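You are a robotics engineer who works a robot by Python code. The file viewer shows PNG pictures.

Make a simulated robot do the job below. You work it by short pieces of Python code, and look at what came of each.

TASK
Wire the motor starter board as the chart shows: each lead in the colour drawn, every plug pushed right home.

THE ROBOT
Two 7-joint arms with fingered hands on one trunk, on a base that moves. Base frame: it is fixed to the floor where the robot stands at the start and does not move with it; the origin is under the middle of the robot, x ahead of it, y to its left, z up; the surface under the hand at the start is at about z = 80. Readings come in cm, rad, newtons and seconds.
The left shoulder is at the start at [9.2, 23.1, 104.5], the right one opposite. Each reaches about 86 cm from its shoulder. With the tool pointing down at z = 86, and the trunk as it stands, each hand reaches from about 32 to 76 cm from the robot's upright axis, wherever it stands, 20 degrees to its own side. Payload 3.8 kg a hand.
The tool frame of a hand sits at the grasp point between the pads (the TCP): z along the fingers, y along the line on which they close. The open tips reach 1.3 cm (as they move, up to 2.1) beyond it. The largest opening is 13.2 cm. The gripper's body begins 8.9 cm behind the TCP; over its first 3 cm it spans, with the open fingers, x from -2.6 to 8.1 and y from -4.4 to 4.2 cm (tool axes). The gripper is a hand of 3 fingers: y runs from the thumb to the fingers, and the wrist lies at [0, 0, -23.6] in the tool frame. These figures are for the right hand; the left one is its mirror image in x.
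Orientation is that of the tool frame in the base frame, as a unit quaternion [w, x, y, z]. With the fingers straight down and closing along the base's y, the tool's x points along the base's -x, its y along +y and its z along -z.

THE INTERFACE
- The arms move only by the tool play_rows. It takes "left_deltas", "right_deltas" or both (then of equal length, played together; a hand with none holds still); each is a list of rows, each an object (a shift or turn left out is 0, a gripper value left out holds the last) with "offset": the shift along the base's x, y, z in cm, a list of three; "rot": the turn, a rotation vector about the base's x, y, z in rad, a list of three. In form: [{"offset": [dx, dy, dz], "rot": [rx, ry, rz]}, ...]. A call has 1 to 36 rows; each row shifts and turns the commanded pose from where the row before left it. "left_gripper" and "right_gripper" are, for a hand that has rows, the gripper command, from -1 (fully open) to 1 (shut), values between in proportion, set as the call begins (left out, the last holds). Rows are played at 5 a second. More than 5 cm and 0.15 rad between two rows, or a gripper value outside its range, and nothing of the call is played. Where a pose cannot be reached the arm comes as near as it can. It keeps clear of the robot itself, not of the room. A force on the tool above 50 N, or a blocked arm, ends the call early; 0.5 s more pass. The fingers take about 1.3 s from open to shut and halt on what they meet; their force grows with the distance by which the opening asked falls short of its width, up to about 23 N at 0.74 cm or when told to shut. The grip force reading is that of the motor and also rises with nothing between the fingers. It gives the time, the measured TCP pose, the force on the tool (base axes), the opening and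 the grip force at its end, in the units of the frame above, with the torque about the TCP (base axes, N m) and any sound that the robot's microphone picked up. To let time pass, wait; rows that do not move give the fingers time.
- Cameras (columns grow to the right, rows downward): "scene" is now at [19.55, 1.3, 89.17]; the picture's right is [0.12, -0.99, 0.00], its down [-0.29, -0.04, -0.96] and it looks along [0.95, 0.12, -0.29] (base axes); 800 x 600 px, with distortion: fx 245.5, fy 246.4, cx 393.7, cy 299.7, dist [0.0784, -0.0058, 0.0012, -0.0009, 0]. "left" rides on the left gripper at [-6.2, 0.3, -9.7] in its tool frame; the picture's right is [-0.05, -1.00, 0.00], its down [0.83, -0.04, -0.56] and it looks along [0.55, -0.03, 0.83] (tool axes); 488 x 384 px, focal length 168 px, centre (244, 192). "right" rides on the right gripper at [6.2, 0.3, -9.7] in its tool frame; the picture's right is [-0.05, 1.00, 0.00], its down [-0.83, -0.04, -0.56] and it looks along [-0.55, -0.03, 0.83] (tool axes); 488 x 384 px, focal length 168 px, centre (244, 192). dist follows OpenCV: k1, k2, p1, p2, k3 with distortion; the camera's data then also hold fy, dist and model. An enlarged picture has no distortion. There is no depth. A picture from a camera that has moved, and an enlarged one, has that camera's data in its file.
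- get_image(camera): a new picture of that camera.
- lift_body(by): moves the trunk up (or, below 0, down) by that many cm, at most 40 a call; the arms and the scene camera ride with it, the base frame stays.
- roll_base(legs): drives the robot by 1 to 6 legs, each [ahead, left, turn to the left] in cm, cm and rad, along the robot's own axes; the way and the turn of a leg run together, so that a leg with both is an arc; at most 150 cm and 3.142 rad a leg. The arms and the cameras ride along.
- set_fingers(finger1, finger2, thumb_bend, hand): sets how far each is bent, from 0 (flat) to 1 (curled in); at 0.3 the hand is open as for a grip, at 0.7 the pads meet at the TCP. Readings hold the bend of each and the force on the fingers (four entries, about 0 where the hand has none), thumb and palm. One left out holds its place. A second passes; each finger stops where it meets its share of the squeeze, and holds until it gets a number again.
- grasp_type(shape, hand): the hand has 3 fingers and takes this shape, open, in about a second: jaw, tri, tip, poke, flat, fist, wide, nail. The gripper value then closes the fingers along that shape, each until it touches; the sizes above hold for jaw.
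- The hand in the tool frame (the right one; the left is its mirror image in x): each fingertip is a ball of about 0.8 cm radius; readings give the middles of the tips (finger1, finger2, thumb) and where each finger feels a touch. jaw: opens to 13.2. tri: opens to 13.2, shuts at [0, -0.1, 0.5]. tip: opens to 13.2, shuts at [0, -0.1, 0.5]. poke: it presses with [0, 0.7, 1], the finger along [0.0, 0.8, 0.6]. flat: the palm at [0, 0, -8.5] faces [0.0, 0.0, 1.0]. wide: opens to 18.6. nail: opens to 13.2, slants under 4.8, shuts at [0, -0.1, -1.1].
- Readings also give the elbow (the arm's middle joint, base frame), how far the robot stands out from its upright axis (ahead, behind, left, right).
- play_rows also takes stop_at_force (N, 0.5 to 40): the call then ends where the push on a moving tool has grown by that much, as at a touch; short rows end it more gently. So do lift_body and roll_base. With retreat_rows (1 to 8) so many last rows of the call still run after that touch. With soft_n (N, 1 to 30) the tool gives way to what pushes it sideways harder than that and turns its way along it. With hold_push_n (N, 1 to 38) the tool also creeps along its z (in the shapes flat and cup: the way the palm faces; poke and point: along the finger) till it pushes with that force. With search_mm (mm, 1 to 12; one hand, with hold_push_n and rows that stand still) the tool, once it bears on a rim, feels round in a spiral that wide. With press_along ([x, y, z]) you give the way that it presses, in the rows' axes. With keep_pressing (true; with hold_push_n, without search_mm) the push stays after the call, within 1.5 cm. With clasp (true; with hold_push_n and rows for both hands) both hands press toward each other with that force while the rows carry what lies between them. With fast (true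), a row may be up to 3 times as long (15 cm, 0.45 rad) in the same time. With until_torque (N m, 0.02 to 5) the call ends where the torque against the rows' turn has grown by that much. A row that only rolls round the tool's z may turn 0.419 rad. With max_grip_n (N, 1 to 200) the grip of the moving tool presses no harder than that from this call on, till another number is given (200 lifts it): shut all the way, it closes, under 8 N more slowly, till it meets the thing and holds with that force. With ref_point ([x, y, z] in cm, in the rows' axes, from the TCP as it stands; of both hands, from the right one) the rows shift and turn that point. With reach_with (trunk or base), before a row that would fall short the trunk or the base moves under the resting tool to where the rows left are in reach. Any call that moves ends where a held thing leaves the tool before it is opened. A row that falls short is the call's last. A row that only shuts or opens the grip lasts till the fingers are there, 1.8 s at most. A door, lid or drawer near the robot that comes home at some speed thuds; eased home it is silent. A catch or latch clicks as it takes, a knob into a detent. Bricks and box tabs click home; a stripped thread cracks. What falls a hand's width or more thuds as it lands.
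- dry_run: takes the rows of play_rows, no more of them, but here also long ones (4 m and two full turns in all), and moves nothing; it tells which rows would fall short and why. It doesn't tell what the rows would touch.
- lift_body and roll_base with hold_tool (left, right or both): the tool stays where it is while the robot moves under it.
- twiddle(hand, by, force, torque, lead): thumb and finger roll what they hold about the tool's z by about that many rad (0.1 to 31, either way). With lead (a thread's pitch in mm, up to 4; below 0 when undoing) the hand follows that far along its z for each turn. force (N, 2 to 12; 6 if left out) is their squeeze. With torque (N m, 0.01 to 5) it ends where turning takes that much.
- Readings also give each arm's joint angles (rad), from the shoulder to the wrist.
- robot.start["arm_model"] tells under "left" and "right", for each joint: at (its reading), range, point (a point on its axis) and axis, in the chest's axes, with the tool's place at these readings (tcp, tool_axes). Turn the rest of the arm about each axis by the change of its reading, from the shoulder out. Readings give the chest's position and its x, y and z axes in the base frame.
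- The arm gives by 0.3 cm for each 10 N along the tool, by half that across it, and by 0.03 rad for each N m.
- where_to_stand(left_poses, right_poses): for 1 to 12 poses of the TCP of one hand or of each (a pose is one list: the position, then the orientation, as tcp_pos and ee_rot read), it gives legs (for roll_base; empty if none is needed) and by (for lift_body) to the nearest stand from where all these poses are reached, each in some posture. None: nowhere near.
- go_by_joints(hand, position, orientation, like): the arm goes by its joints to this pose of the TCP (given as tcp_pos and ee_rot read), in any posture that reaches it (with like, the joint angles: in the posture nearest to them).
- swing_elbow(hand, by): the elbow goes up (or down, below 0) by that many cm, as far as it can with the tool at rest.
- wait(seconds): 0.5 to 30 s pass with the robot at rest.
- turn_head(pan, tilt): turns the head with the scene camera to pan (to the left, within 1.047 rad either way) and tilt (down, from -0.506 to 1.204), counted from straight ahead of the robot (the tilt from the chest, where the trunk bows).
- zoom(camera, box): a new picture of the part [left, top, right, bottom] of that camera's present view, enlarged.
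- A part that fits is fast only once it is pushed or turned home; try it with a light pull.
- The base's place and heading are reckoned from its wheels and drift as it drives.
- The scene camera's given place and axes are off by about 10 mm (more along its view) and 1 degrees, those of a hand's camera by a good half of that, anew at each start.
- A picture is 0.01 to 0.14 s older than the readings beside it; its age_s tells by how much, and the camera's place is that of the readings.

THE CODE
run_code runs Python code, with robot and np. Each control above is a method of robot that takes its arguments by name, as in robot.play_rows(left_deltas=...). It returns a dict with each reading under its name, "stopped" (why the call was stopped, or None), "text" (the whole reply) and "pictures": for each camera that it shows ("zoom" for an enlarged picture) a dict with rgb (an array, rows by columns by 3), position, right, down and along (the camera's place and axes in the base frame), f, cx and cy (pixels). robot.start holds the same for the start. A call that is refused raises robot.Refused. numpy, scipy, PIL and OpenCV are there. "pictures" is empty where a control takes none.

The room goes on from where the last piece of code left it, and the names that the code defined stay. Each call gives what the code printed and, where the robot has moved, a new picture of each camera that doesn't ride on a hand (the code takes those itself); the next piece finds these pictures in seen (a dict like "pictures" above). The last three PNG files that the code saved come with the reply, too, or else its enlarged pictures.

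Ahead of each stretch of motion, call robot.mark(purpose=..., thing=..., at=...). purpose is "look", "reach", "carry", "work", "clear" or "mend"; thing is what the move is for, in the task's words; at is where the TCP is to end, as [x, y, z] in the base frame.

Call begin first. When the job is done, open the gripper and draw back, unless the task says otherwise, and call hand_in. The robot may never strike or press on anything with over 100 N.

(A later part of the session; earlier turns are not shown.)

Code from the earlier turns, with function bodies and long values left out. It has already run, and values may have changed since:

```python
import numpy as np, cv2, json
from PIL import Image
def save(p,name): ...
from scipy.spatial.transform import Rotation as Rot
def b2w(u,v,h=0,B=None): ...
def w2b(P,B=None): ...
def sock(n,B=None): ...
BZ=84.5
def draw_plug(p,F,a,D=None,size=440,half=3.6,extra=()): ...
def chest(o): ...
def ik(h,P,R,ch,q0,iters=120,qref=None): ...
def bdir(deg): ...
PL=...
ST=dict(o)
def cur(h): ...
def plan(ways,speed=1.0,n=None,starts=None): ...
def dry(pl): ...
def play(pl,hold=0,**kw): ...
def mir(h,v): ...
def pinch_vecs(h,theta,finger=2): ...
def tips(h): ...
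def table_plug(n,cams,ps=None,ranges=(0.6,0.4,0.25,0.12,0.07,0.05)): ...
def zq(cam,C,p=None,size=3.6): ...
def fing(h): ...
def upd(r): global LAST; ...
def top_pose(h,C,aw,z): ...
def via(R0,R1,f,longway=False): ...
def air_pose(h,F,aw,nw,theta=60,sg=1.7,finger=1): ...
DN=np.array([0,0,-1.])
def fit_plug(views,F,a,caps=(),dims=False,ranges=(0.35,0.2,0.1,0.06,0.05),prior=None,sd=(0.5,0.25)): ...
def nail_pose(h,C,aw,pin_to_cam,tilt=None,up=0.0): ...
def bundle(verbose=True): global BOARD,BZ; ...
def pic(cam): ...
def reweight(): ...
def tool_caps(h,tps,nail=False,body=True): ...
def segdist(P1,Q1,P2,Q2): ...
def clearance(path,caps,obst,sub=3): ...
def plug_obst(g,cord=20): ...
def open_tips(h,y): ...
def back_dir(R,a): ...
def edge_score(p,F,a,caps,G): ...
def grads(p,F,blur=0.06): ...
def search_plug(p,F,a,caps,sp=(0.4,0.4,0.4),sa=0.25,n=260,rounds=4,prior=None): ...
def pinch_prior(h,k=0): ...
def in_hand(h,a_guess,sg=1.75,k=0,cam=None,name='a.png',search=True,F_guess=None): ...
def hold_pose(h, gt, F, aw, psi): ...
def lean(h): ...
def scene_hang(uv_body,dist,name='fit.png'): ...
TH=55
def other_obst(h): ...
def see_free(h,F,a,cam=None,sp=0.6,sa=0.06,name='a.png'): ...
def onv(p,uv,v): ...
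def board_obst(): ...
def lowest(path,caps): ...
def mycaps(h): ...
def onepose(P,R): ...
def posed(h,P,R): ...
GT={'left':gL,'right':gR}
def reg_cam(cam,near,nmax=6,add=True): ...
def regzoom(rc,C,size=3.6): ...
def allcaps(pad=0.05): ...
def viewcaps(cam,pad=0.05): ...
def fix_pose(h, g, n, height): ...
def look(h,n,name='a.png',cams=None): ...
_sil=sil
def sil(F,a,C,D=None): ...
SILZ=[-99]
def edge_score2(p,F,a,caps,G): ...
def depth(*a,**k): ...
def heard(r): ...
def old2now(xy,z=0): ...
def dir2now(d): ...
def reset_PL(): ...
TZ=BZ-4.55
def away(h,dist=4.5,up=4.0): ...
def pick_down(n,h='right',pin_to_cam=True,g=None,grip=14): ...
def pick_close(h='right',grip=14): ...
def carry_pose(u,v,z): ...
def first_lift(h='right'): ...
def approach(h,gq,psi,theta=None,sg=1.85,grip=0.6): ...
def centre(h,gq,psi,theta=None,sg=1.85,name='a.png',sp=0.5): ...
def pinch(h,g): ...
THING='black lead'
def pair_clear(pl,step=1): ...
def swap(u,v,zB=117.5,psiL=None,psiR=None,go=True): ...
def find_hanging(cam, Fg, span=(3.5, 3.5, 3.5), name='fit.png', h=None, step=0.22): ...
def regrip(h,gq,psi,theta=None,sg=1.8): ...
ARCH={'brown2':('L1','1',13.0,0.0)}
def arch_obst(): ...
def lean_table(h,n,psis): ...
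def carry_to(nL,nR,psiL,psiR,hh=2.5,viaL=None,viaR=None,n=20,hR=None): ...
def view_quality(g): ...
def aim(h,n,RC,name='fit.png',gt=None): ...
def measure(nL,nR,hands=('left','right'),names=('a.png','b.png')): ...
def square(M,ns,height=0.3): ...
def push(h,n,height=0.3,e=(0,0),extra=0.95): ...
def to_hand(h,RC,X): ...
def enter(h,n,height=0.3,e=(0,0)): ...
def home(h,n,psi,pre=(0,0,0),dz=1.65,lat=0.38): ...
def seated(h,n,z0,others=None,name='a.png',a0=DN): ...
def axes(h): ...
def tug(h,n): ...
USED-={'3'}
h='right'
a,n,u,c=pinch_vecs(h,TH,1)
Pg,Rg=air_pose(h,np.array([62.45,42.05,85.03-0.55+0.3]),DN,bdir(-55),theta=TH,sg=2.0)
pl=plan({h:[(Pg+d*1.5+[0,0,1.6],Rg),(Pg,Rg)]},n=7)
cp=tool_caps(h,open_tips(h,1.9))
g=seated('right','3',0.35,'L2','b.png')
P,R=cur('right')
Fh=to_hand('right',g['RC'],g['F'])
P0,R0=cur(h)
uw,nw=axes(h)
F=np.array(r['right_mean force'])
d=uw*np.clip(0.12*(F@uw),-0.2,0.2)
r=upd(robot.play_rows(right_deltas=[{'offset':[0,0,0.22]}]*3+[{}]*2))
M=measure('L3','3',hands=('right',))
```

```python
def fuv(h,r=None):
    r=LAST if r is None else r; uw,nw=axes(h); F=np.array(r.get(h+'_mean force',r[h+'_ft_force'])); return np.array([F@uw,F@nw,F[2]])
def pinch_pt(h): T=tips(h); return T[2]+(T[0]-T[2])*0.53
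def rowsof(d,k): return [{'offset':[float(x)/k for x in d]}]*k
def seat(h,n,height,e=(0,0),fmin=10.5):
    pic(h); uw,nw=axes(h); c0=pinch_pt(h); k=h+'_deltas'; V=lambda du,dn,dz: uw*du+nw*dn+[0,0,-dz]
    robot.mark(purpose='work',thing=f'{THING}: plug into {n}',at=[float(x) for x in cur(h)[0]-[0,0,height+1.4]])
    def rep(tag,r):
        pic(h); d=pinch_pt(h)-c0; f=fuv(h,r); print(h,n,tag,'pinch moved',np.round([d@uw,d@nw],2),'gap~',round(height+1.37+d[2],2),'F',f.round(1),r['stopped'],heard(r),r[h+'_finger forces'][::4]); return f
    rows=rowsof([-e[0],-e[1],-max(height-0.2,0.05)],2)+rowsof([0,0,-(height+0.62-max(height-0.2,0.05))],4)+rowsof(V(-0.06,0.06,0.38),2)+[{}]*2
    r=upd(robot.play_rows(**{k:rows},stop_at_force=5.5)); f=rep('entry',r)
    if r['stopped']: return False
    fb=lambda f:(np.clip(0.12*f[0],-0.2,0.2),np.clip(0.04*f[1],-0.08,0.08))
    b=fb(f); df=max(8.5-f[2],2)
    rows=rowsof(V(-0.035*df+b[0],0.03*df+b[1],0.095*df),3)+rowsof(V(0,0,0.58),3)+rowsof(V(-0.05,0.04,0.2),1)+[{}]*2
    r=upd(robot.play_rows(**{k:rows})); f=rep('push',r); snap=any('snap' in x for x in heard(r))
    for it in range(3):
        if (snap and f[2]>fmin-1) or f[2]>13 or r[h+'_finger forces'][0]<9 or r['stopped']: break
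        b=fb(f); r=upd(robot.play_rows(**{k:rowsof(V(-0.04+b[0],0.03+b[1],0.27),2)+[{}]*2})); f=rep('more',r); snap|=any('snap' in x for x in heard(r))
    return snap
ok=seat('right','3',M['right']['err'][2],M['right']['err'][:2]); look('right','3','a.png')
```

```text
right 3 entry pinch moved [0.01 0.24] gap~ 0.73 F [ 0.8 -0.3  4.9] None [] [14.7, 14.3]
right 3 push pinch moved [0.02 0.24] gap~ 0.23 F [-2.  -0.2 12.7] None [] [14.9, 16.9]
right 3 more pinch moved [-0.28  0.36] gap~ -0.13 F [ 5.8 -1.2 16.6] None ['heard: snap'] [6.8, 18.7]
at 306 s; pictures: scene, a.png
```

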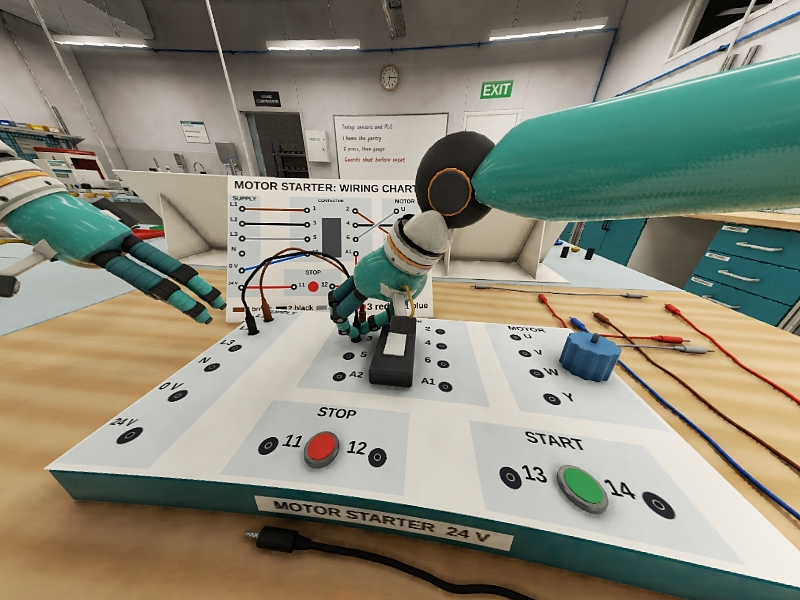

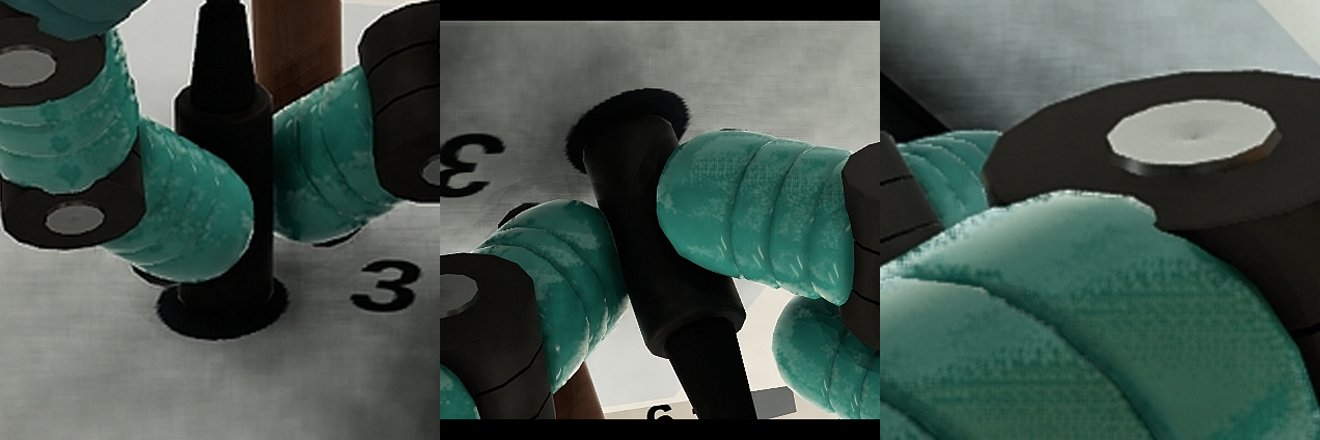

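```python
fing('right'); P,R=cur('right')
for t in LAST['right_touch']:
    if t is not None: print(w2b(P+R@np.array(t)))
print(clearance(onepose(P,R),mycaps('right'),board_obst()))
print(LAST['text'])
```

```text
right tips [[1.16, 0.67, 0.06], [-1.15, 1.94, 0.49], [0.04, -1.26, 0.73]] bend [0.72, 0.63, 0.7] forces [6.8, 0.0, 0.0, 0.0, 18.7, 0.1] touch [[0.7, 0.35, 0.57], None, [0.55, -3.38, -1.48]] F [-3.19, 4.98, 16.62] grip 13.2
[27.6881057  16.55515388  1.55006321]
[23.66897514 17.86435204  2.07014946]
(0.31, {'row': np.float64(0.0), 'cap': 11, 'ob': 2})
clock: 305.5
left_tcp_pos: [62.09, 61.75, 90.62]
left_ee_rot: [0.246, 0.909, -0.288, 0.175]
left_ft_force: [0.0, -0.2, -0.8]
left_mean force: [-0.18, 0.1, -0.14]
left_torque: [0.01, 0.02, -0.02]
left_gripper_width: 2.76
left_finger_force: 0.1
left_shape: jaw
left_bend: [0.62, 0.62, 0.62]
left_finger forces: [0.1, 0.1, 0.0, 0.0, 0.0, 0.0]
left_fingertips: [[-1.24, 2.13, 0.49], [1.23, 2.2, 0.46], [0.04, -2.3, 0.42]]
left_joint angles: [0.913, 1.478, -0.953, 1.803, -1.229, 0.827, 1.501]
left_elbow: [34.77, 91.9, 117.34]
right_tcp_pos: [62.51, 41.71, 86.94]
right_ee_rot: [0.225, -0.116, 0.946, 0.202]
right_ft_force: [-2.9, 6.5, 17.0]
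right_mean force: [-3.19, 4.98, 16.62]
right_torque: [-0.52, 0.03, -0.06]
right_gripper_width: 0.9
right_finger_force: 13.2
right_shape: fingers
right_bend: [0.72, 0.63, 0.7]
right_finger forces: [6.8, 0.0, 0.0, 0.0, 18.7, 0.1]
right_fingertips: [[1.16, 0.67, 0.06], [-1.15, 1.94, 0.49], [0.04, -1.26, 0.73]]
right_touch: [[0.7, 0.35, 0.57], -, [0.55, -3.38, -1.48]]
right_joint angles: [1.381, 0.515, -1.286, 1.52, 1.133, -0.874, -0.653]
right_elbow: [37.46, 6.57, 110.0]
right joints allow a turn about the tool's z of: [4.538, -2.618]
trunk travel left (down, up): [-47.4, 0.7]
robot x, y, heading: [10.17, 41.76, -0.189]
stands out: [54.4, 28.0, 60.7, 35.3]
chest position: [8.45, 42.01, 117.67]
chest axes: [[0.9703, -0.1844, -0.1568], [0.1867, 0.9824, -0.0004], [0.1541, -0.0289, 0.9876]]
head pan, tilt: [0.101, 0.45]
heard: snap
at 306 s; pictures: none, as the robot has not moved
```

```python
h='right'; uw,nw=axes(h); V=lambda du,dn,dz: uw*du+nw*dn+[0,0,-dz]
robot.mark(purpose='work',thing='black lead: light pull on the plug in 3',at=[float(x) for x in cur(h)[0]+[0,0,0.4]])
c0=pinch_pt(h)
r=upd(robot.play_rows(right_deltas=rowsof(V(0.6,-0.45,-1.25),4)+[{}]*2)); pic(h); print(fuv(h).round(1),(pinch_pt(h)-c0).round(2),heard(r)); fing(h)
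look('right','3','a.png')
```

```text
[ 0.6  1.7 -5.5] [-0.08  0.31  0.2 ] []
right tips [[1.24, 0.93, 0.2], [-1.15, 1.94, 0.49], [-0.05, -0.83, 0.35]] bend [0.71, 0.63, 0.69] forces [13.1, 0.0, 0.1, 0.0, 13.7, 0.0] touch [[0.74, 0.65, 0.36], None, [0.29, -0.38, 0.5]] F [-1.61, -0.73, -5.52] grip 13.8
at 307 s; pictures: scene, a.png
```

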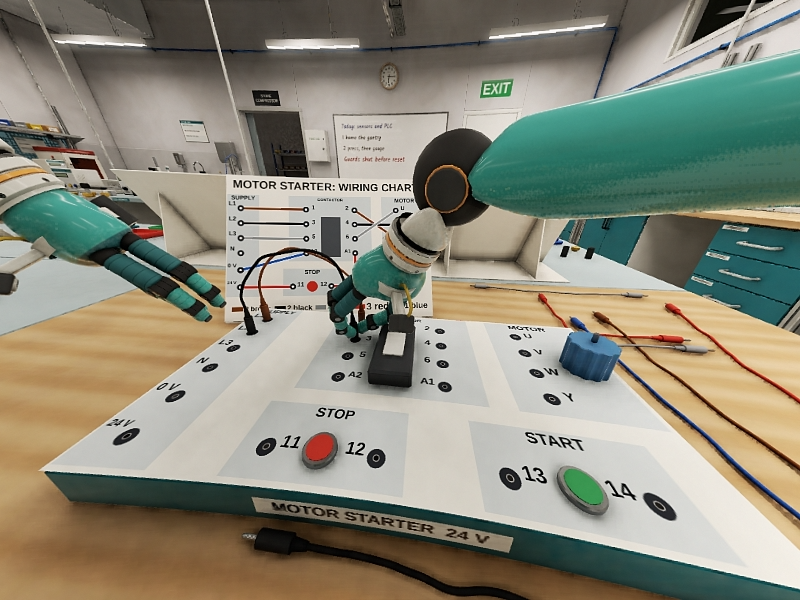

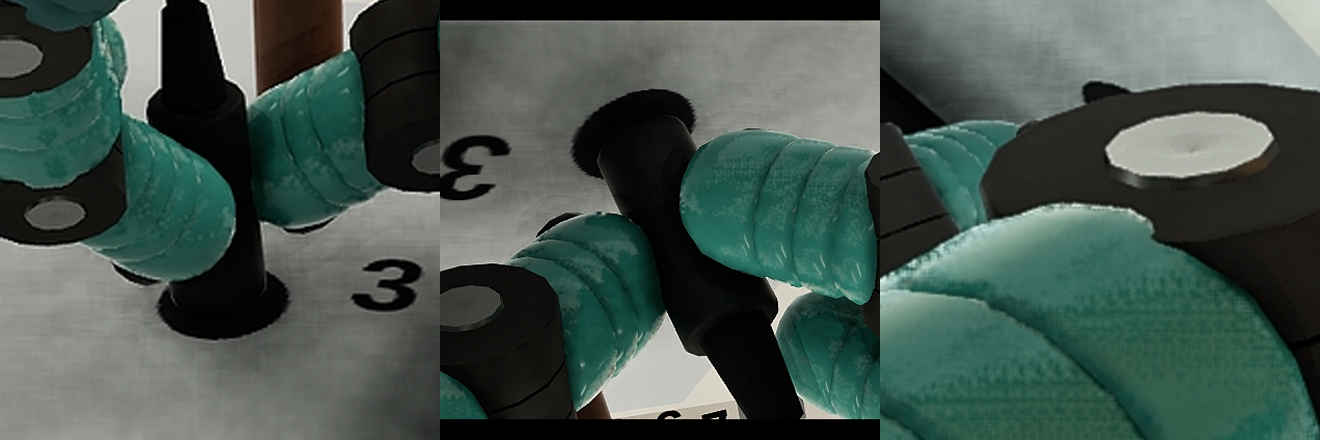

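```python
r=upd(robot.play_rows(right_deltas=rowsof(V(-0.15,0.2,0.45),2)+[{}]*2)); pic(h); print(fuv(h).round(1),(pinch_pt(h)-c0).round(2),heard(r))
def shoulder(n,cam='scene',rc=None,z0=0.0,caps=None):
    # plug's height from its top edges only (the black ring fools the foot)
    rc=rc or reg_cam(cam,[n],4); Z=regzoom(rc,sock(n)+[0,0,1.8]); Z['caps']=viewcaps(cam,0.1) if caps is None else caps
    SILZ[0]=BZ+0.9
    try:
        g=fit_plug([Z],sock(n)+[0,0,z0],DN,ranges=(0.3,0.2,0.12,0.07,0.05),prior=lambda F,a:np.r_[(F-sock(n))[:2]/0.02,a[:2]/0.03])
        im=draw_plug(Z,g['F'],g['a'],half=3.4)
    finally: SILZ[0]=-99
    print(n,cam,'height',round(g['F'][2]-BZ,2),'a',g['a'].round(3),g['n'],round(g['med'],2)); return g,im
ims=[shoulder(n)[1] for n in ('3','1','L2','L1')]; Image.fromarray(np.hstack(ims)).save('b.png')
look('right','3','a.png')
```

```text
[-0.7  2.8 -0.4] [-0.01  0.18  0.01] []
 reg scene ['5', 'A2', '4', '6'] dx [ 0.01 -0.01  0.02] [-0.02  0.05  0.03] e 0.001
3 scene height -0.21 a [-0.002 -0.053 -0.999] [23] 0.57
 reg scene ['5', 'A2', '2', '4'] dx [ 0.02 -0.01  0.01] [-0.02  0.04  0.04] e 0.001
1 scene height -0.02 a [-0.008  0.021 -1.   ] [18] 0.32
 reg scene ['L3', 'N', '0V', '5'] dx [ 0.   -0.01  0.01] [-0.02  0.06  0.03] e 0.001
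L2 scene height -0.18 a [-0.02  -0.008 -1.   ] [53] 0.29
 reg scene ['L3', 'N', '0V', '5'] dx [ 0.   -0.01  0.01] [-0.02  0.06  0.03] e 0.001
L1 scene height -0.16 a [-0.014 -0.013 -1.   ] [53] 0.54
at 308 s; pictures: scene, b.png, a.png
```

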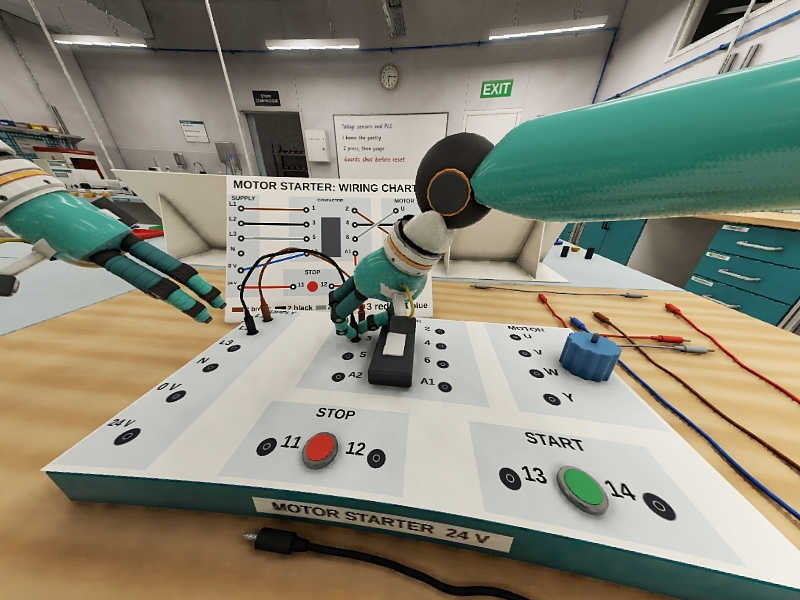

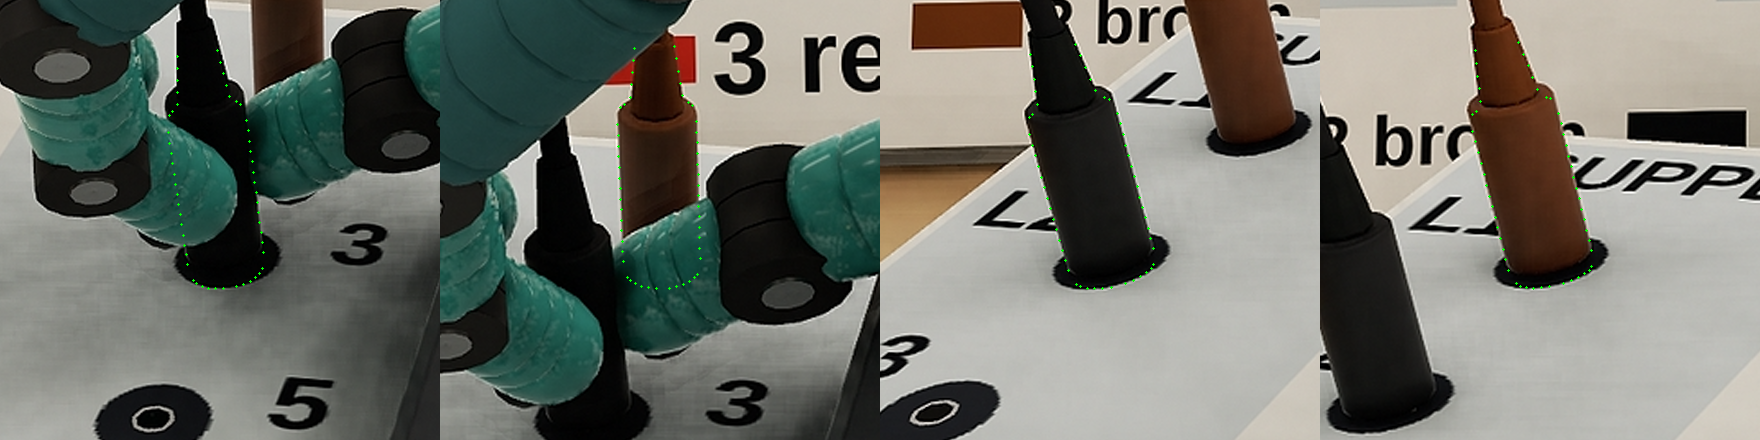

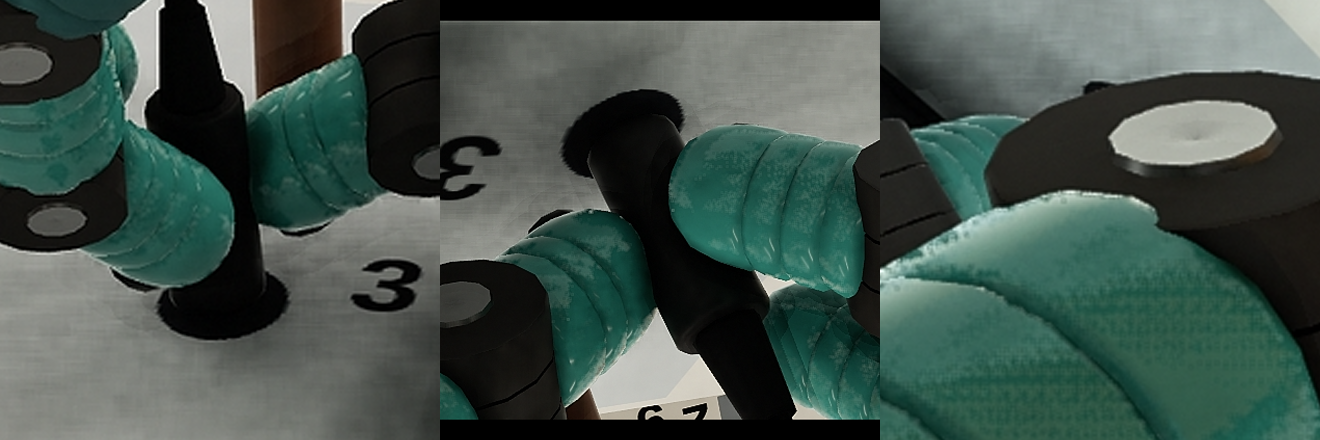

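```python
_bo=board_obst
def board_obst():
    O=_bo(); cs=[(18.4,8.0),(23.65,8.0),(23.65,19.4),(18.4,19.4)]
    return O+[(b2w(*cs[i],2.05),b2w(*cs[(i+1)%4],2.05),0.12) for i in range(4)]
P,R=cur(h); d=back_dir(R,DN); wr=[(P+d*0.8+uw*0.2+[0,0,2.0],R),(P+d*4.5+[0,0,4.5],R)]; pl=plan({'right':wr},n=6)
print(clearance(pl['right'],tool_caps('right',open_tips('right',1.6)),board_obst()), clearance(onepose(P,R),mycaps(h),board_obst()))
robot.mark(purpose='clear',thing='black lead',at=[float(x) for x in wr[-1][0]])
r=play(pl,right_gripper=0.69); fing('right'); print(heard(r))
USED|={'3'}
ims=[shoulder(n)[1] for n in ('3','1')]+[shoulder(n,'right')[1] for n in ('3','1')]; Image.fromarray(np.hstack(ims)).save('b.png')
look('right','3','a.png')
```

```text
(-0.52, {'row': np.float64(0.0), 'cap': 11, 'ob': 36}) (0.19, {'row': np.float64(0.0), 'cap': 11, 'ob': 36})
right at [58.32 40.39 91.11] off [-0.26  0.17 -0.08] ang 0.13 F [-1.0, -0.2, -0.9] q [ 1.41  0.64 -1.26  1.78  1.11 -0.96 -0.5 ]
right tips [[1.18, 1.66, 0.57], [-1.23, 1.79, 0.5], [-0.03, -1.89, 0.38]] bend [0.64, 0.64, 0.63] forces [0.0, 0.0, 0.0, 0.0, 0.0, 0.1] touch None F [-1.0, -0.2, -0.9] grip 0.0
[]
 reg scene ['5', 'A2', '4', '6'] dx [ 0.01 -0.01  0.01] [-0.01  0.05  0.04] e 0.001
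3 scene height -0.22 a [-0.015 -0.02  -1.   ] [34] 0.38
 reg scene ['5', 'A2', '2', '4'] dx [ 0.01 -0.01  0.01] [-0.02  0.05  0.04] e 0.001
1 scene height -0.2 a [-0.025  0.028 -0.999] [49] 0.45
 reg right ['5', 'A2', '4', '6'] dx [-0.05  0.03 -0.03] [ 0.05  0.01 -0.  ] e 0.004
3 right height -0.24 a [-0.012 -0.03  -0.999] [50] 0.36
 reg right ['5', 'A2', '2', '4'] dx [-0.07  0.05 -0.03] [0.09 0.04 0.04] e 0.003
1 right height -0.71 a [ 0.     0.001 -1.   ] [1] 0.13
at 309 s; pictures: scene, b.png, a.png
```

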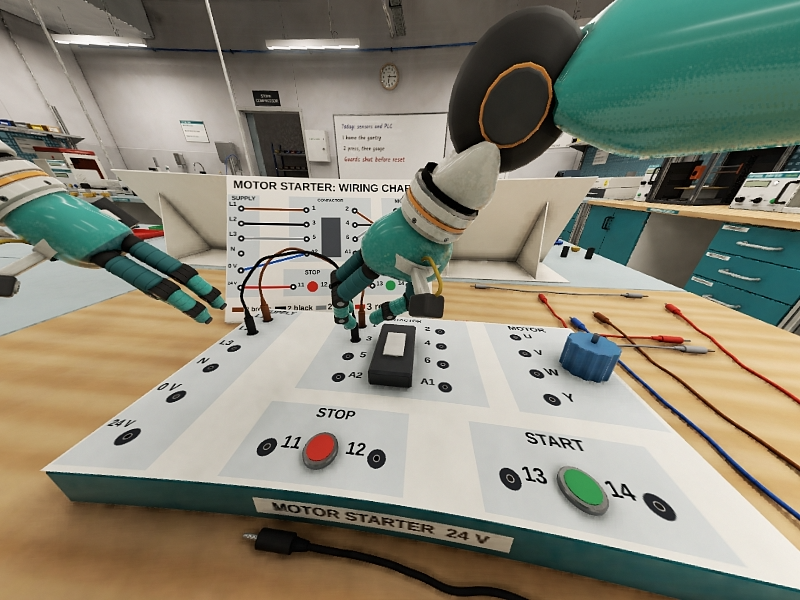

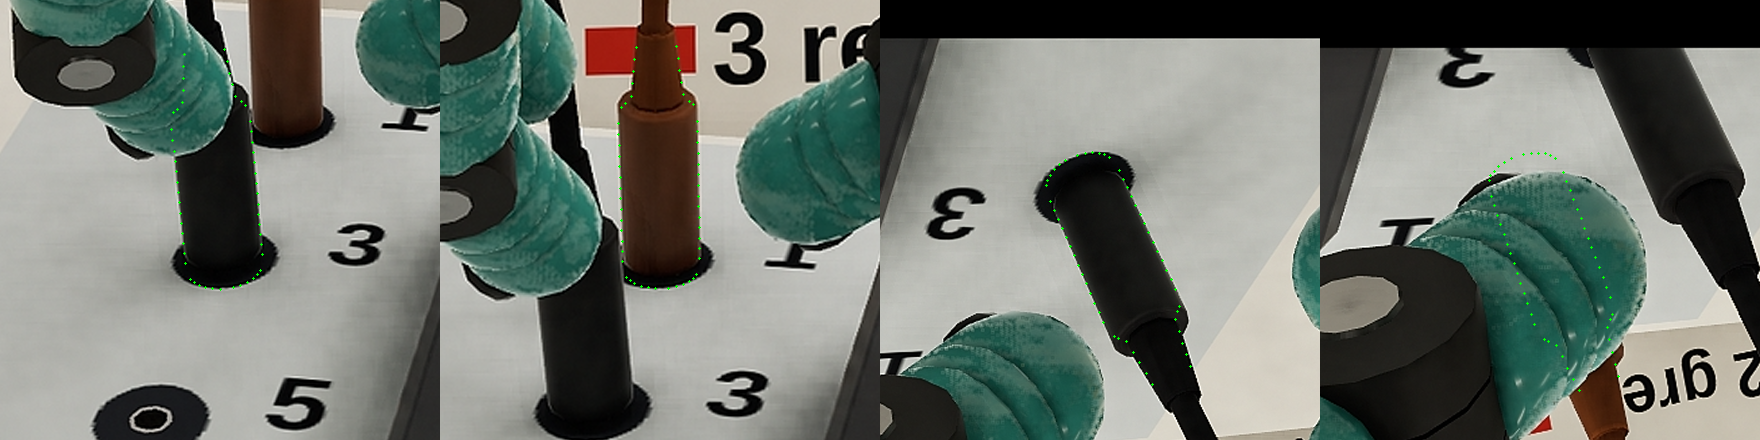

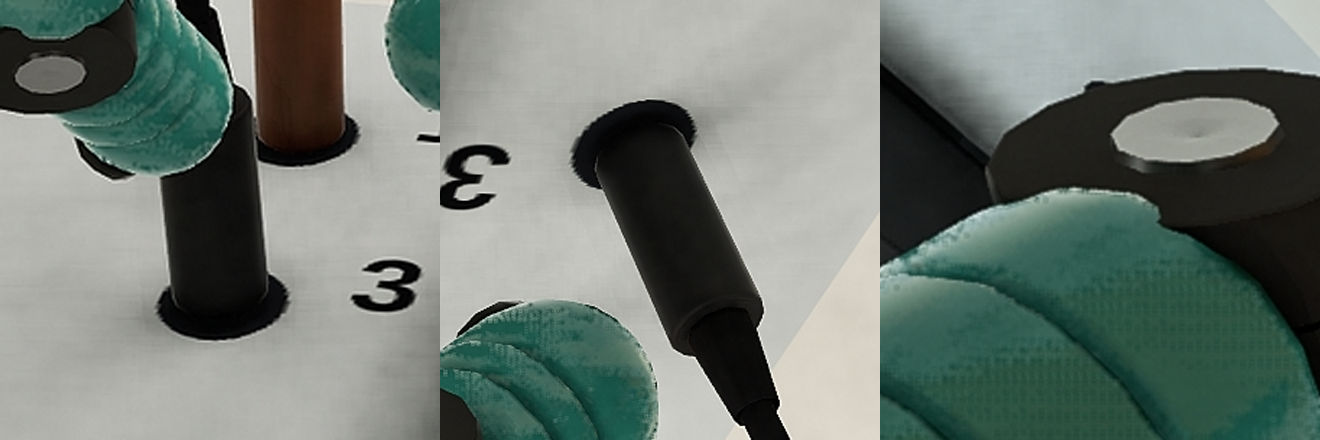

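```python
NOFOOT=[False]
def sil(F,a,C,D=None):
    P,N,T=_sil(F,a,C,D); T=T.copy(); T[((T==1)|(T==4))&(P[:,2]<SILZ[0]+0.1)]=-1
    if NOFOOT[0]: T[(T==2)|(P[:,2]<BZ+0.7)]=-1
    return P,N,T
def shoulder(n,cam='scene',rc=None,z0=0.05,half=3.0,size=330):
    import io,contextlib
    with contextlib.redirect_stdout(io.StringIO()): rc=rc or reg_cam(cam,[n],4)
    Z=regzoom(rc,sock(n)+[0,0,1.8]); Z['caps']=viewcaps(cam,0.1); NOFOOT[0]=True
    try:
        G=grads(Z,sock(n),0.03); zs=np.arange(-0.25,0.8,0.03); S=[edge_score2(Z,sock(n)+[0,0,z],DN,Z['caps'],G) for z in zs]; z0=zs[int(np.argmax(S))]
        g=fit_plug([Z],sock(n)+[0,0,z0],DN,ranges=(0.15,0.1,0.07,0.05),prior=lambda F,a:np.r_[(F-sock(n))[:2]/0.015,a[:2]/0.015])
        im=draw_plug(Z,g['F'],g['a'],half=half,size=size)
    finally: NOFOOT[0]=False
    print(n,cam,'scan',round(z0,2),'height',round(g['F'][2]-BZ,2),'a',g['a'][:2].round(3),g['n'],round(g['med'],2)); return g,im
ims=[shoulder(n)[1] for n in ('3','1','L2','L1')]+[shoulder('3','right')[1]]; Image.fromarray(np.hstack(ims)).save('b.png')
```

```text
3 scene scan 0.74 height 0.27 a [ 0.002 -0.021] [19] 0.36
1 scene scan 0.5 height 0.34 a [-0.003  0.015] [35] 0.53
L2 scene scan 0.05 height 0.05 a [-0.004 -0.   ] [36] 0.35
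L1 scene scan 0.14 height 0.11 a [ 0.002 -0.005] [36] 0.25
3 right scan 0.5 height 0.09 a [-0.001 -0.025] [36] 0.31
at 309 s; pictures: b.png
```

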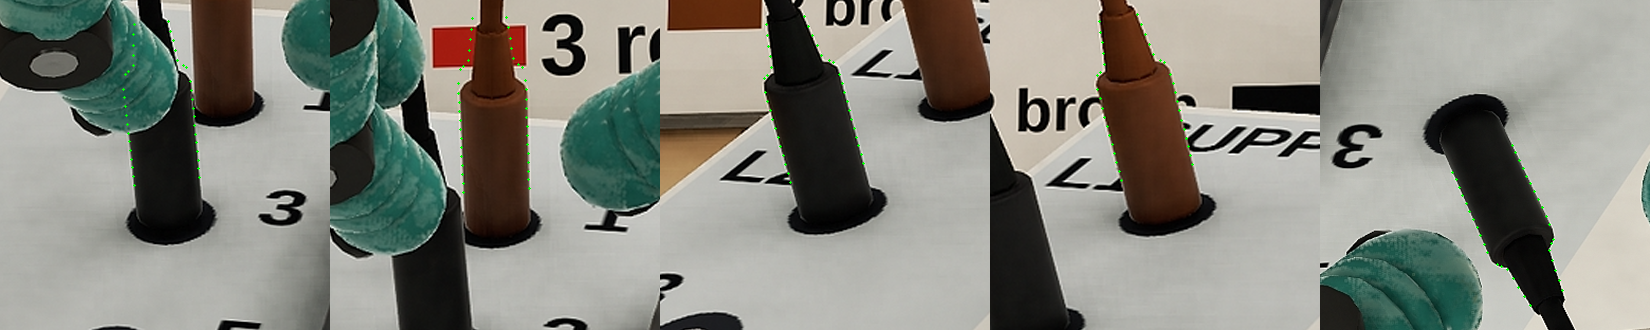

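```python
def shut_tips(h): return [mir(h,[1.17,1.25,0.3]),mir(h,[-1.2,2.0,0.48]),np.array([0.03,-0.85,0.45])]
def tab(h,n,used,thetas=(55,62,68),psis=None,sg=1.95):
    global USED
    old=USED; USED=set(used)
    try:
        O=board_obst()
        for th in thetas:
            out=[]
            for psi in psis:
                P,R=air_pose(h,sock(n)-[0,0,0.0],DN,bdir(psi),theta=th,sg=sg); P=P-R@np.array([0,0.2,0])
                path=(np.array([P,P+[0,0,2.9]]),Rot.from_matrix([R,R]))
                c1=clearance(path,tool_caps(h,shut_tips(h)),O); c2=clearance(onepose(P+[0,0,0.3],R),tool_caps(h,open_tips(h,1.7)),O)
                out.append(f'{psi}:{c1[0]:.2f}/{c2[0]:.2f}({c1[1]["cap"]})')
            print(h,n,th,' '.join(out))
    finally: USED=old
base=['L1','1','L2','3']
ps=(-100,-90,-80,-70,-60,-50,-35,-20,0,20)
tab('right','3',['1'],psis=ps,thetas=(55,))
tab('right','5',base,psis=ps); tab('right','5',base+['A2'],psis=ps); tab('right','A2',base,psis=ps); tab('right','A2',base+['5'],psis=ps)
```

```text
right 3 55 -100:0.48/0.04(11) -90:0.94/0.38(10) -80:0.90/0.61(11) -70:0.68/0.37(11) -60:0.53/0.27(11) -50:0.45/0.24(11) -35:0.42/0.15(11) -20:0.50/0.16(11) 0:0.83/0.39(11) 20:0.80/0.96(5)
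right 5 55 -100:0.48/0.04(11) -90:0.94/0.38(10) -80:0.90/0.58(11) -70:0.68/0.37(11) -60:0.53/0.27(11) -50:0.45/0.24(11) -35:0.42/0.15(11) -20:0.50/0.16(11) 0:0.83/0.39(11) 20:0.80/0.96(5)
right 5 62 -100:0.37/0.06(11) -90:0.85/0.38(11) -80:1.16/0.70(10) -70:0.97/0.68(11) -60:0.81/0.56(11) -50:0.72/0.45(11) -35:0.67/0.31(11) -20:0.72/0.30(11) 0:0.70/0.51(5) 20:0.58/0.87(5)
right 5 68 -100:0.27/-0.06(11) -90:0.71/0.38(11) -80:1.14/0.70(10) -70:1.21/0.94(11) -60:1.05/0.79(11) -50:0.94/0.60(11) -35:0.87/0.43(11) -20:0.90/0.39(11) 0:0.51/0.57(5) 20:0.39/0.60(5)
right 5 55 -100:0.48/0.04(11) -90:0.76/0.27(1) -80:0.45/0.05(2) -70:0.16/-0.06(2) -60:0.01/-0.00(2) -50:0.08/0.24(2) -35:0.42/0.15(11) -20:0.50/0.16(11) 0:0.83/0.39(11) 20:0.41/0.84(12)
right 5 62 -100:0.37/0.06(11) -90:0.63/0.16(1) -80:0.39/0.07(2) -70:0.26/0.12(2) -60:0.30/0.34(2) -50:0.51/0.45(2) -35:0.67/0.31(11) -20:0.72/0.30(11) 0:0.70/0.51(5) 20:0.58/0.87(5)
right 5 68 -100:0.27/-0.06(11) -90:0.53/0.11(2) -80:0.40/0.14(2) -70:0.42/0.33(2) -60:0.59/0.64(2) -50:0.87/0.60(2) -35:0.87/0.43(11) -20:0.90/0.39(11) 0:0.51/0.57(5) 20:0.39/0.60(5)
right A2 55 -100:1.55/1.38(11) -90:1.19/0.92(11) -80:0.90/0.58(11) -70:0.68/0.37(11) -60:0.53/0.27(11) -50:0.45/0.24(11) -35:0.42/0.15(11) -20:0.50/0.16(11) 0:1.00/0.46(11) 20:1.59/1.04(10)
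right A2 62 -100:1.84/1.67(11) -90:1.48/1.24(11) -80:1.19/0.90(11) -70:0.97/0.68(11) -60:0.81/0.56(11) -50:0.72/0.45(11) -35:0.67/0.31(11) -20:0.72/0.30(11) 0:1.08/0.52(11) 20:1.58/1.05(10)
right A2 68 -100:2.09/1.94(11) -90:1.74/1.51(11) -80:1.44/1.17(11) -70:1.21/0.94(11) -60:1.05/0.79(11) -50:0.94/0.60(11) -35:0.87/0.43(11) -20:0.90/0.39(11) 0:1.16/0.57(11) 20:1.57/1.06(10)
right A2 55 -100:0.48/0.04(11) -90:0.94/0.38(10) -80:0.90/0.58(11) -70:0.68/0.37(11) -60:0.53/0.27(11) -50:0.45/0.24(11) -35:0.42/0.15(11) -20:0.50/0.16(11) 0:0.94/0.46(5) 20:0.80/1.01(5)
right A2 62 -100:0.37/0.06(11) -90:0.85/0.38(11) -80:1.16/0.70(10) -70:0.97/0.68(11) -60:0.81/0.56(11) -50:0.72/0.45(11) -35:0.67/0.31(11) -20:0.72/0.30(11) 0:0.70/0.52(5) 20:0.58/0.87(5)
right A2 68 -100:0.27/-0.06(11) -90:0.71/0.38(11) -80:1.14/0.70(10) -70:1.21/0.94(11) -60:1.05/0.79(11) -50:0.94/0.60(11) -35:0.87/0.43(11) -20:0.90/0.39(11) 0:0.51/0.57(5) 20:0.39/0.60(5)
at 309 s; pictures: none, as the robot has not moved
```

```python
def tab(h,n,used,arches,thetas=(55,62,68),psis=None,sg=1.95,ikk=True):
    global USED,ARCH
    old=USED,ARCH; USED=set(used); ARCH={i:(a_[0],a_[1],13.0,0.0) for i,a_ in enumerate(arches)}
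    try:
        O=board_obst(); AO=arch_obst()
        for th in thetas:
            out=[]
            for psi in psis:
                P,R=air_pose(h,sock(n)-[0,0,0.0],DN,bdir(psi),theta=th,sg=sg); P=P-R@np.array([0,0.2,0])
                path=(np.array([P,P+[0,0,2.9]]),Rot.from_matrix([R,R])); cp=tool_caps(h,shut_tips(h))
                c1=clearance(path,cp,O); c2=clearance(onepose(P+[0,0,0.3],R),tool_caps(h,open_tips(h,1.7)),O); c3=clearance(path,cp,AO)
                m=''
                if ikk: q,e,mm,_=ik(h,P,R,chest(ST),ST[h+'_joint angles'],60); m=f' m{mm:.2f}' if e<0.3 else ' X'
                out.append(f'{psi}:{c1[0]:.1f}/{c2[0]:.1f}/a{c3[0]:.1f}{m}')
            print(h,n,th,' | '.join(out))
    finally: USED,ARCH=old
A0=[('L1','1'),('L2','3')]
ps=(-100,-90,-80,-65,-50,-35,-20,0)
tab('right','5',base+['A2','0V'],A0+[('0V','A2')],psis=ps,thetas=(55,65))
tab('right','A2',base,A0,psis=ps,thetas=(65,))
tab('right','A2',base+['5'],A0+[('L3','5')],psis=ps,thetas=(65,))
pl_=(30,45,60,75,90,100)
tab('left','L3',base+['A2','0V'],A0+[('0V','A2')],psis=pl_,thetas=(65,))
tab('left','0V',base,A0,psis=pl_,thetas=(65,))
Z=zq('scene',b2w(-16,26,-4.5),size=20); save(Z['rgb'],'a.png') if False else Image.fromarray(np.asarray(Z['rgb']).astype(np.uint8)).save('a.png')
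```

```text
right 5 55 -100:0.5/0.0/a0.6 m0.82 | -90:0.8/0.3/a0.9 m0.88 | -80:0.5/0.1/a0.6 m0.93 | -65:0.1/-0.1/a-0.2 m0.91 | -50:0.1/0.2/a-1.0 m0.81 | -35:0.4/0.1/a-1.0 m0.76 | -20:0.5/0.2/a-1.1 m0.72 | 0:0.8/0.4/a-1.4 m0.52
right 5 65 -100:0.3/0.0/a0.4 m0.77 | -90:0.6/0.1/a0.6 m0.82 | -80:0.4/0.1/a0.1 m0.85 | -65:0.4/0.3/a-0.5 m0.88 | -50:0.7/0.5/a-0.5 m0.87 | -35:0.8/0.4/a-0.2 m0.84 | -20:0.8/0.3/a-0.0 m0.73 | 0:0.6/0.5/a0.2 m0.60
right A2 65 -100:2.0/1.8/a3.2 m0.84 | -90:1.6/1.4/a4.1 m0.87 | -80:1.3/1.0/a4.9 m0.90 | -65:1.0/0.7/a5.6 m0.86 | -50:0.8/0.5/a6.0 m0.79 | -35:0.8/0.4/a5.6 m0.76 | -20:0.8/0.3/a5.1 m0.68 | 0:1.1/0.5/a4.7 m0.55
right A2 65 -100:0.3/0.0/a0.4 m0.84 | -90:0.8/0.4/a0.9 m0.87 | -80:1.1/0.7/a1.4 m0.90 | -65:1.0/0.7/a1.8 m0.86 | -50:0.8/0.5/a2.0 m0.79 | -35:0.8/0.4/a1.8 m0.76 | -20:0.8/0.3/a1.3 m0.68 | 0:0.6/0.5/a0.8 m0.55
left L3 65 30:1.5/1.4/a1.6 m0.57 | 45:1.7/1.9/a2.1 m0.67 | 60:1.5/1.3/a1.8 m0.78 | 75:1.2/0.8/a1.6 m0.90 | 90:0.7/0.4/a0.8 m0.77 | 100:0.3/0.0/a0.4 m0.69
left 0V 65 30:9.6/9.6/a9.9 m0.27 | 45:10.1/10.0/a10.4 m0.35 | 60:9.8/9.5/a10.1 m0.45 | 75:9.0/8.7/a9.2 m0.55 | 90:7.7/7.4/a7.8 m0.65 | 100:6.9/6.5/a7.0 m0.71
at 309 s; pictures: a.png
```

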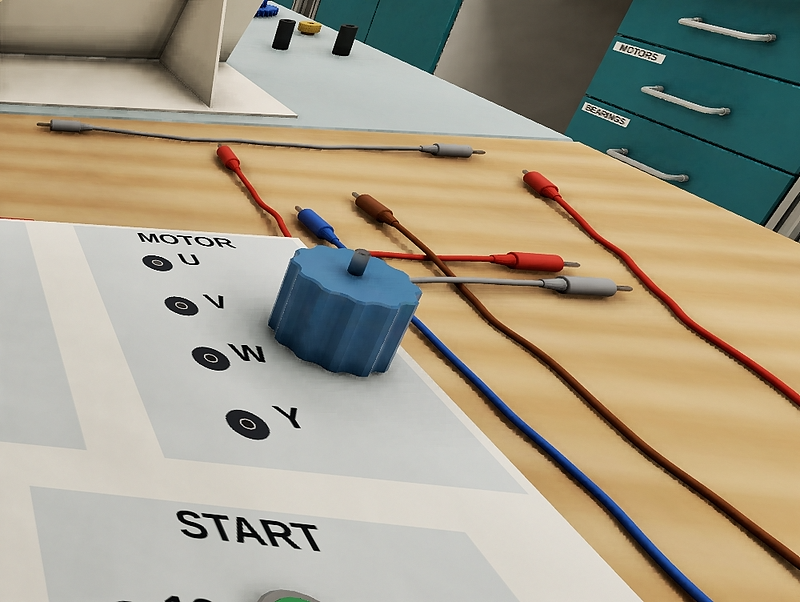

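```python
reweight(); bundle(); reset_PL()
TH=65; THING='blue lead'; PSI_L=65; PSI_R=-65
Ph,Rh=top_pose('right',*PL['blue'],TZ+8.5); P0,R0=cur('right')
PLw,RLw=air_pose('left',np.r_[b2w(41,4)[:2],94],DN,bdir(PSI_L),theta=TH)
pl=plan({'right':[(P0*0.75+Ph*0.25+[0,0,4.5],via(R0,Rh,0.2)),(P0*0.2+Ph*0.8+[0,0,4.5],via(R0,Rh,0.85)),(Ph,Rh)],'left':[(PLw,RLw)]})
print(len(pl['right'][0]),dry(pl),pair_clear(pl))
for h in pl: print(h,clearance(pl[h],mycaps(h),board_obst()),clearance(pl[h],mycaps(h),arch_obst()))
print(w2b(Ph), w2b(P0), w2b(PLw))
```

```text
scene [ 0.25 -0.4  -0.5 ] [ 0.32 -0.64 -0.67] sd [0.11 0.11 0.08] [0.16 0.16 0.09]
left [0.27 0.14 0.35] [-0.29  0.67  0.15] sd [0.04 0.05 0.06] [0.12 0.1  0.11]
right [ 0.22 -0.03  0.14] [ 0.93 -0.35  0.58] sd [0.04 0.04 0.05] [0.12 0.08 0.09]
BZ 84.5 board [40.5  18.37] -11.1 err rms 0.062 max 0.153
14 every row is in reach (15.32, 0)
right (2.69, {'row': np.float64(0.0), 'cap': 10, 'ob': 38}) (2.32, {'row': np.float64(0.0), 'cap': 5, 'ob': 15})
left (3.46, {'row': np.float64(0.0), 'cap': 5, 'ob': 33}) (3.06, {'row': np.float64(0.0), 'cap': 5, 'ob': 8})
[-13.61807169  -0.58470284   4.12067763] [25.129938   13.45885925  6.67067312] [40.90345241  4.46253468 11.84984264]
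at 309 s; pictures: scene
```

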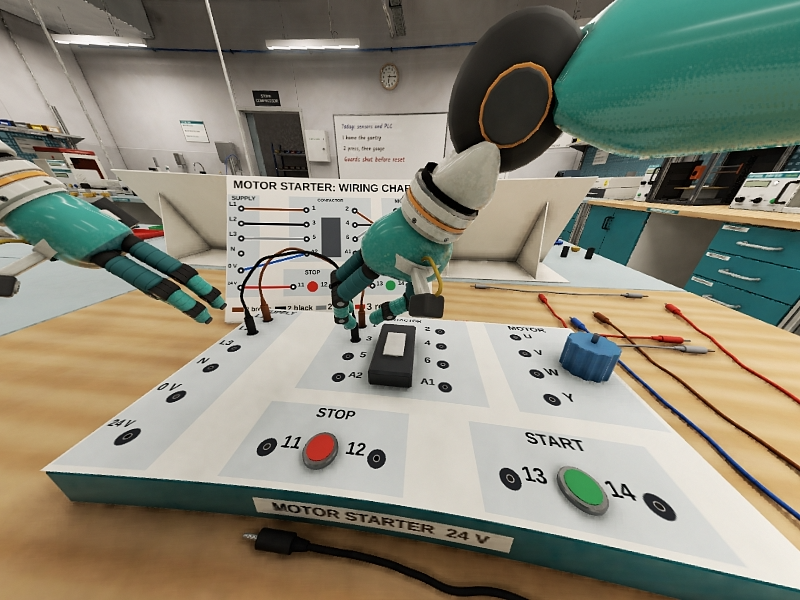

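```python
TZ=80.05
robot.mark(purpose='reach',thing='blue lead',at=[float(x) for x in Ph])
r=play(pl,left_gripper=0.6)
r=upd(robot.grasp_type(shape='nail',hand='right')); fing('right')
gb=table_plug('brown1',['right'],ranges=(0.8,0.6,0.4,0.25,0.12,0.07,0.05))
g=table_plug('blue',['right'],ranges=(0.8,0.6,0.4,0.25,0.12,0.07,0.05))
Image.fromarray(np.asarray(pic('right')['rgb']).astype(np.uint8)).resize((976,768),Image.LANCZOS).save('a.png')
C=g['F']-1.4*g['a']; C[2]=TZ+0.75; Pg,Rg=nail_pose('right',C,g['a'],True,tilt=0)
nt=lambda y:[np.array([1.2,y,-1.17]),np.array([-1.2,y,-1.17]),np.array([0,-y-0.1,-1.17])]
print(w2b(C),w2b(gb['F']-1.4*gb['a']),clearance(onepose(Pg,Rg),tool_caps('right',nt(1.8),nail=True),plug_obst(gb,6)))
ims=[shoulder(n)[1] for n in ('3','1','L2','L1')]; Image.fromarray(np.hstack(ims)).save('b.png')
```

```text
right at [37.05  4.92 88.66] off [-0.25 -0.2   0.04] ang 0.26 F [0.3, 0.9, 0.1] q [ 1.23  1.55 -1.31  2.25  1.48 -1.25 -0.58]
left at [52.9  57.72 96.25] off [ 0.14  0.07 -0.1 ] ang 0.46 F [0.4, 0.0, -0.3] q [ 1.07  1.56 -0.94  2.15 -1.34  1.05  1.77]
right tips [[1.22, 7.24, 0.53], [-1.28, 7.3, 0.65], [-0.08, -7.3, 0.53]] bend [0.31, 0.31, 0.33] forces [0.0, 0.0, 0.0, 0.0, 0.1, 0.0] touch None F [-0.1, 0.2, 0.0] grip 0.1
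brown1 F [37.85 -0.34 80.78] a [-0.979  0.2    0.039] [69] 0.23
blue F [35.77  5.19 80.82] a [-0.984  0.176  0.037] [69] 0.19
[-13.82194626  -0.70829537  -3.69887937] [-18.87830194   2.40450052  -3.77289877] (-0.35, {'row': np.float64(0.0), 'cap': 11, 'ob': 1})
3 scene scan 0.53 height 0.09 a [-0.001 -0.02 ] [36] 0.43
1 scene scan 0.5 height 0.31 a [-0.005  0.022] [38] 0.52
L2 scene scan -0.04 height -0.04 a [-0.003 -0.001] [36] 0.31
L1 scene scan -0.01 height 0.0 a [ 0.002 -0.007] [36] 0.4
at 314 s; pictures: scene, fit.png, a.png, b.png
```

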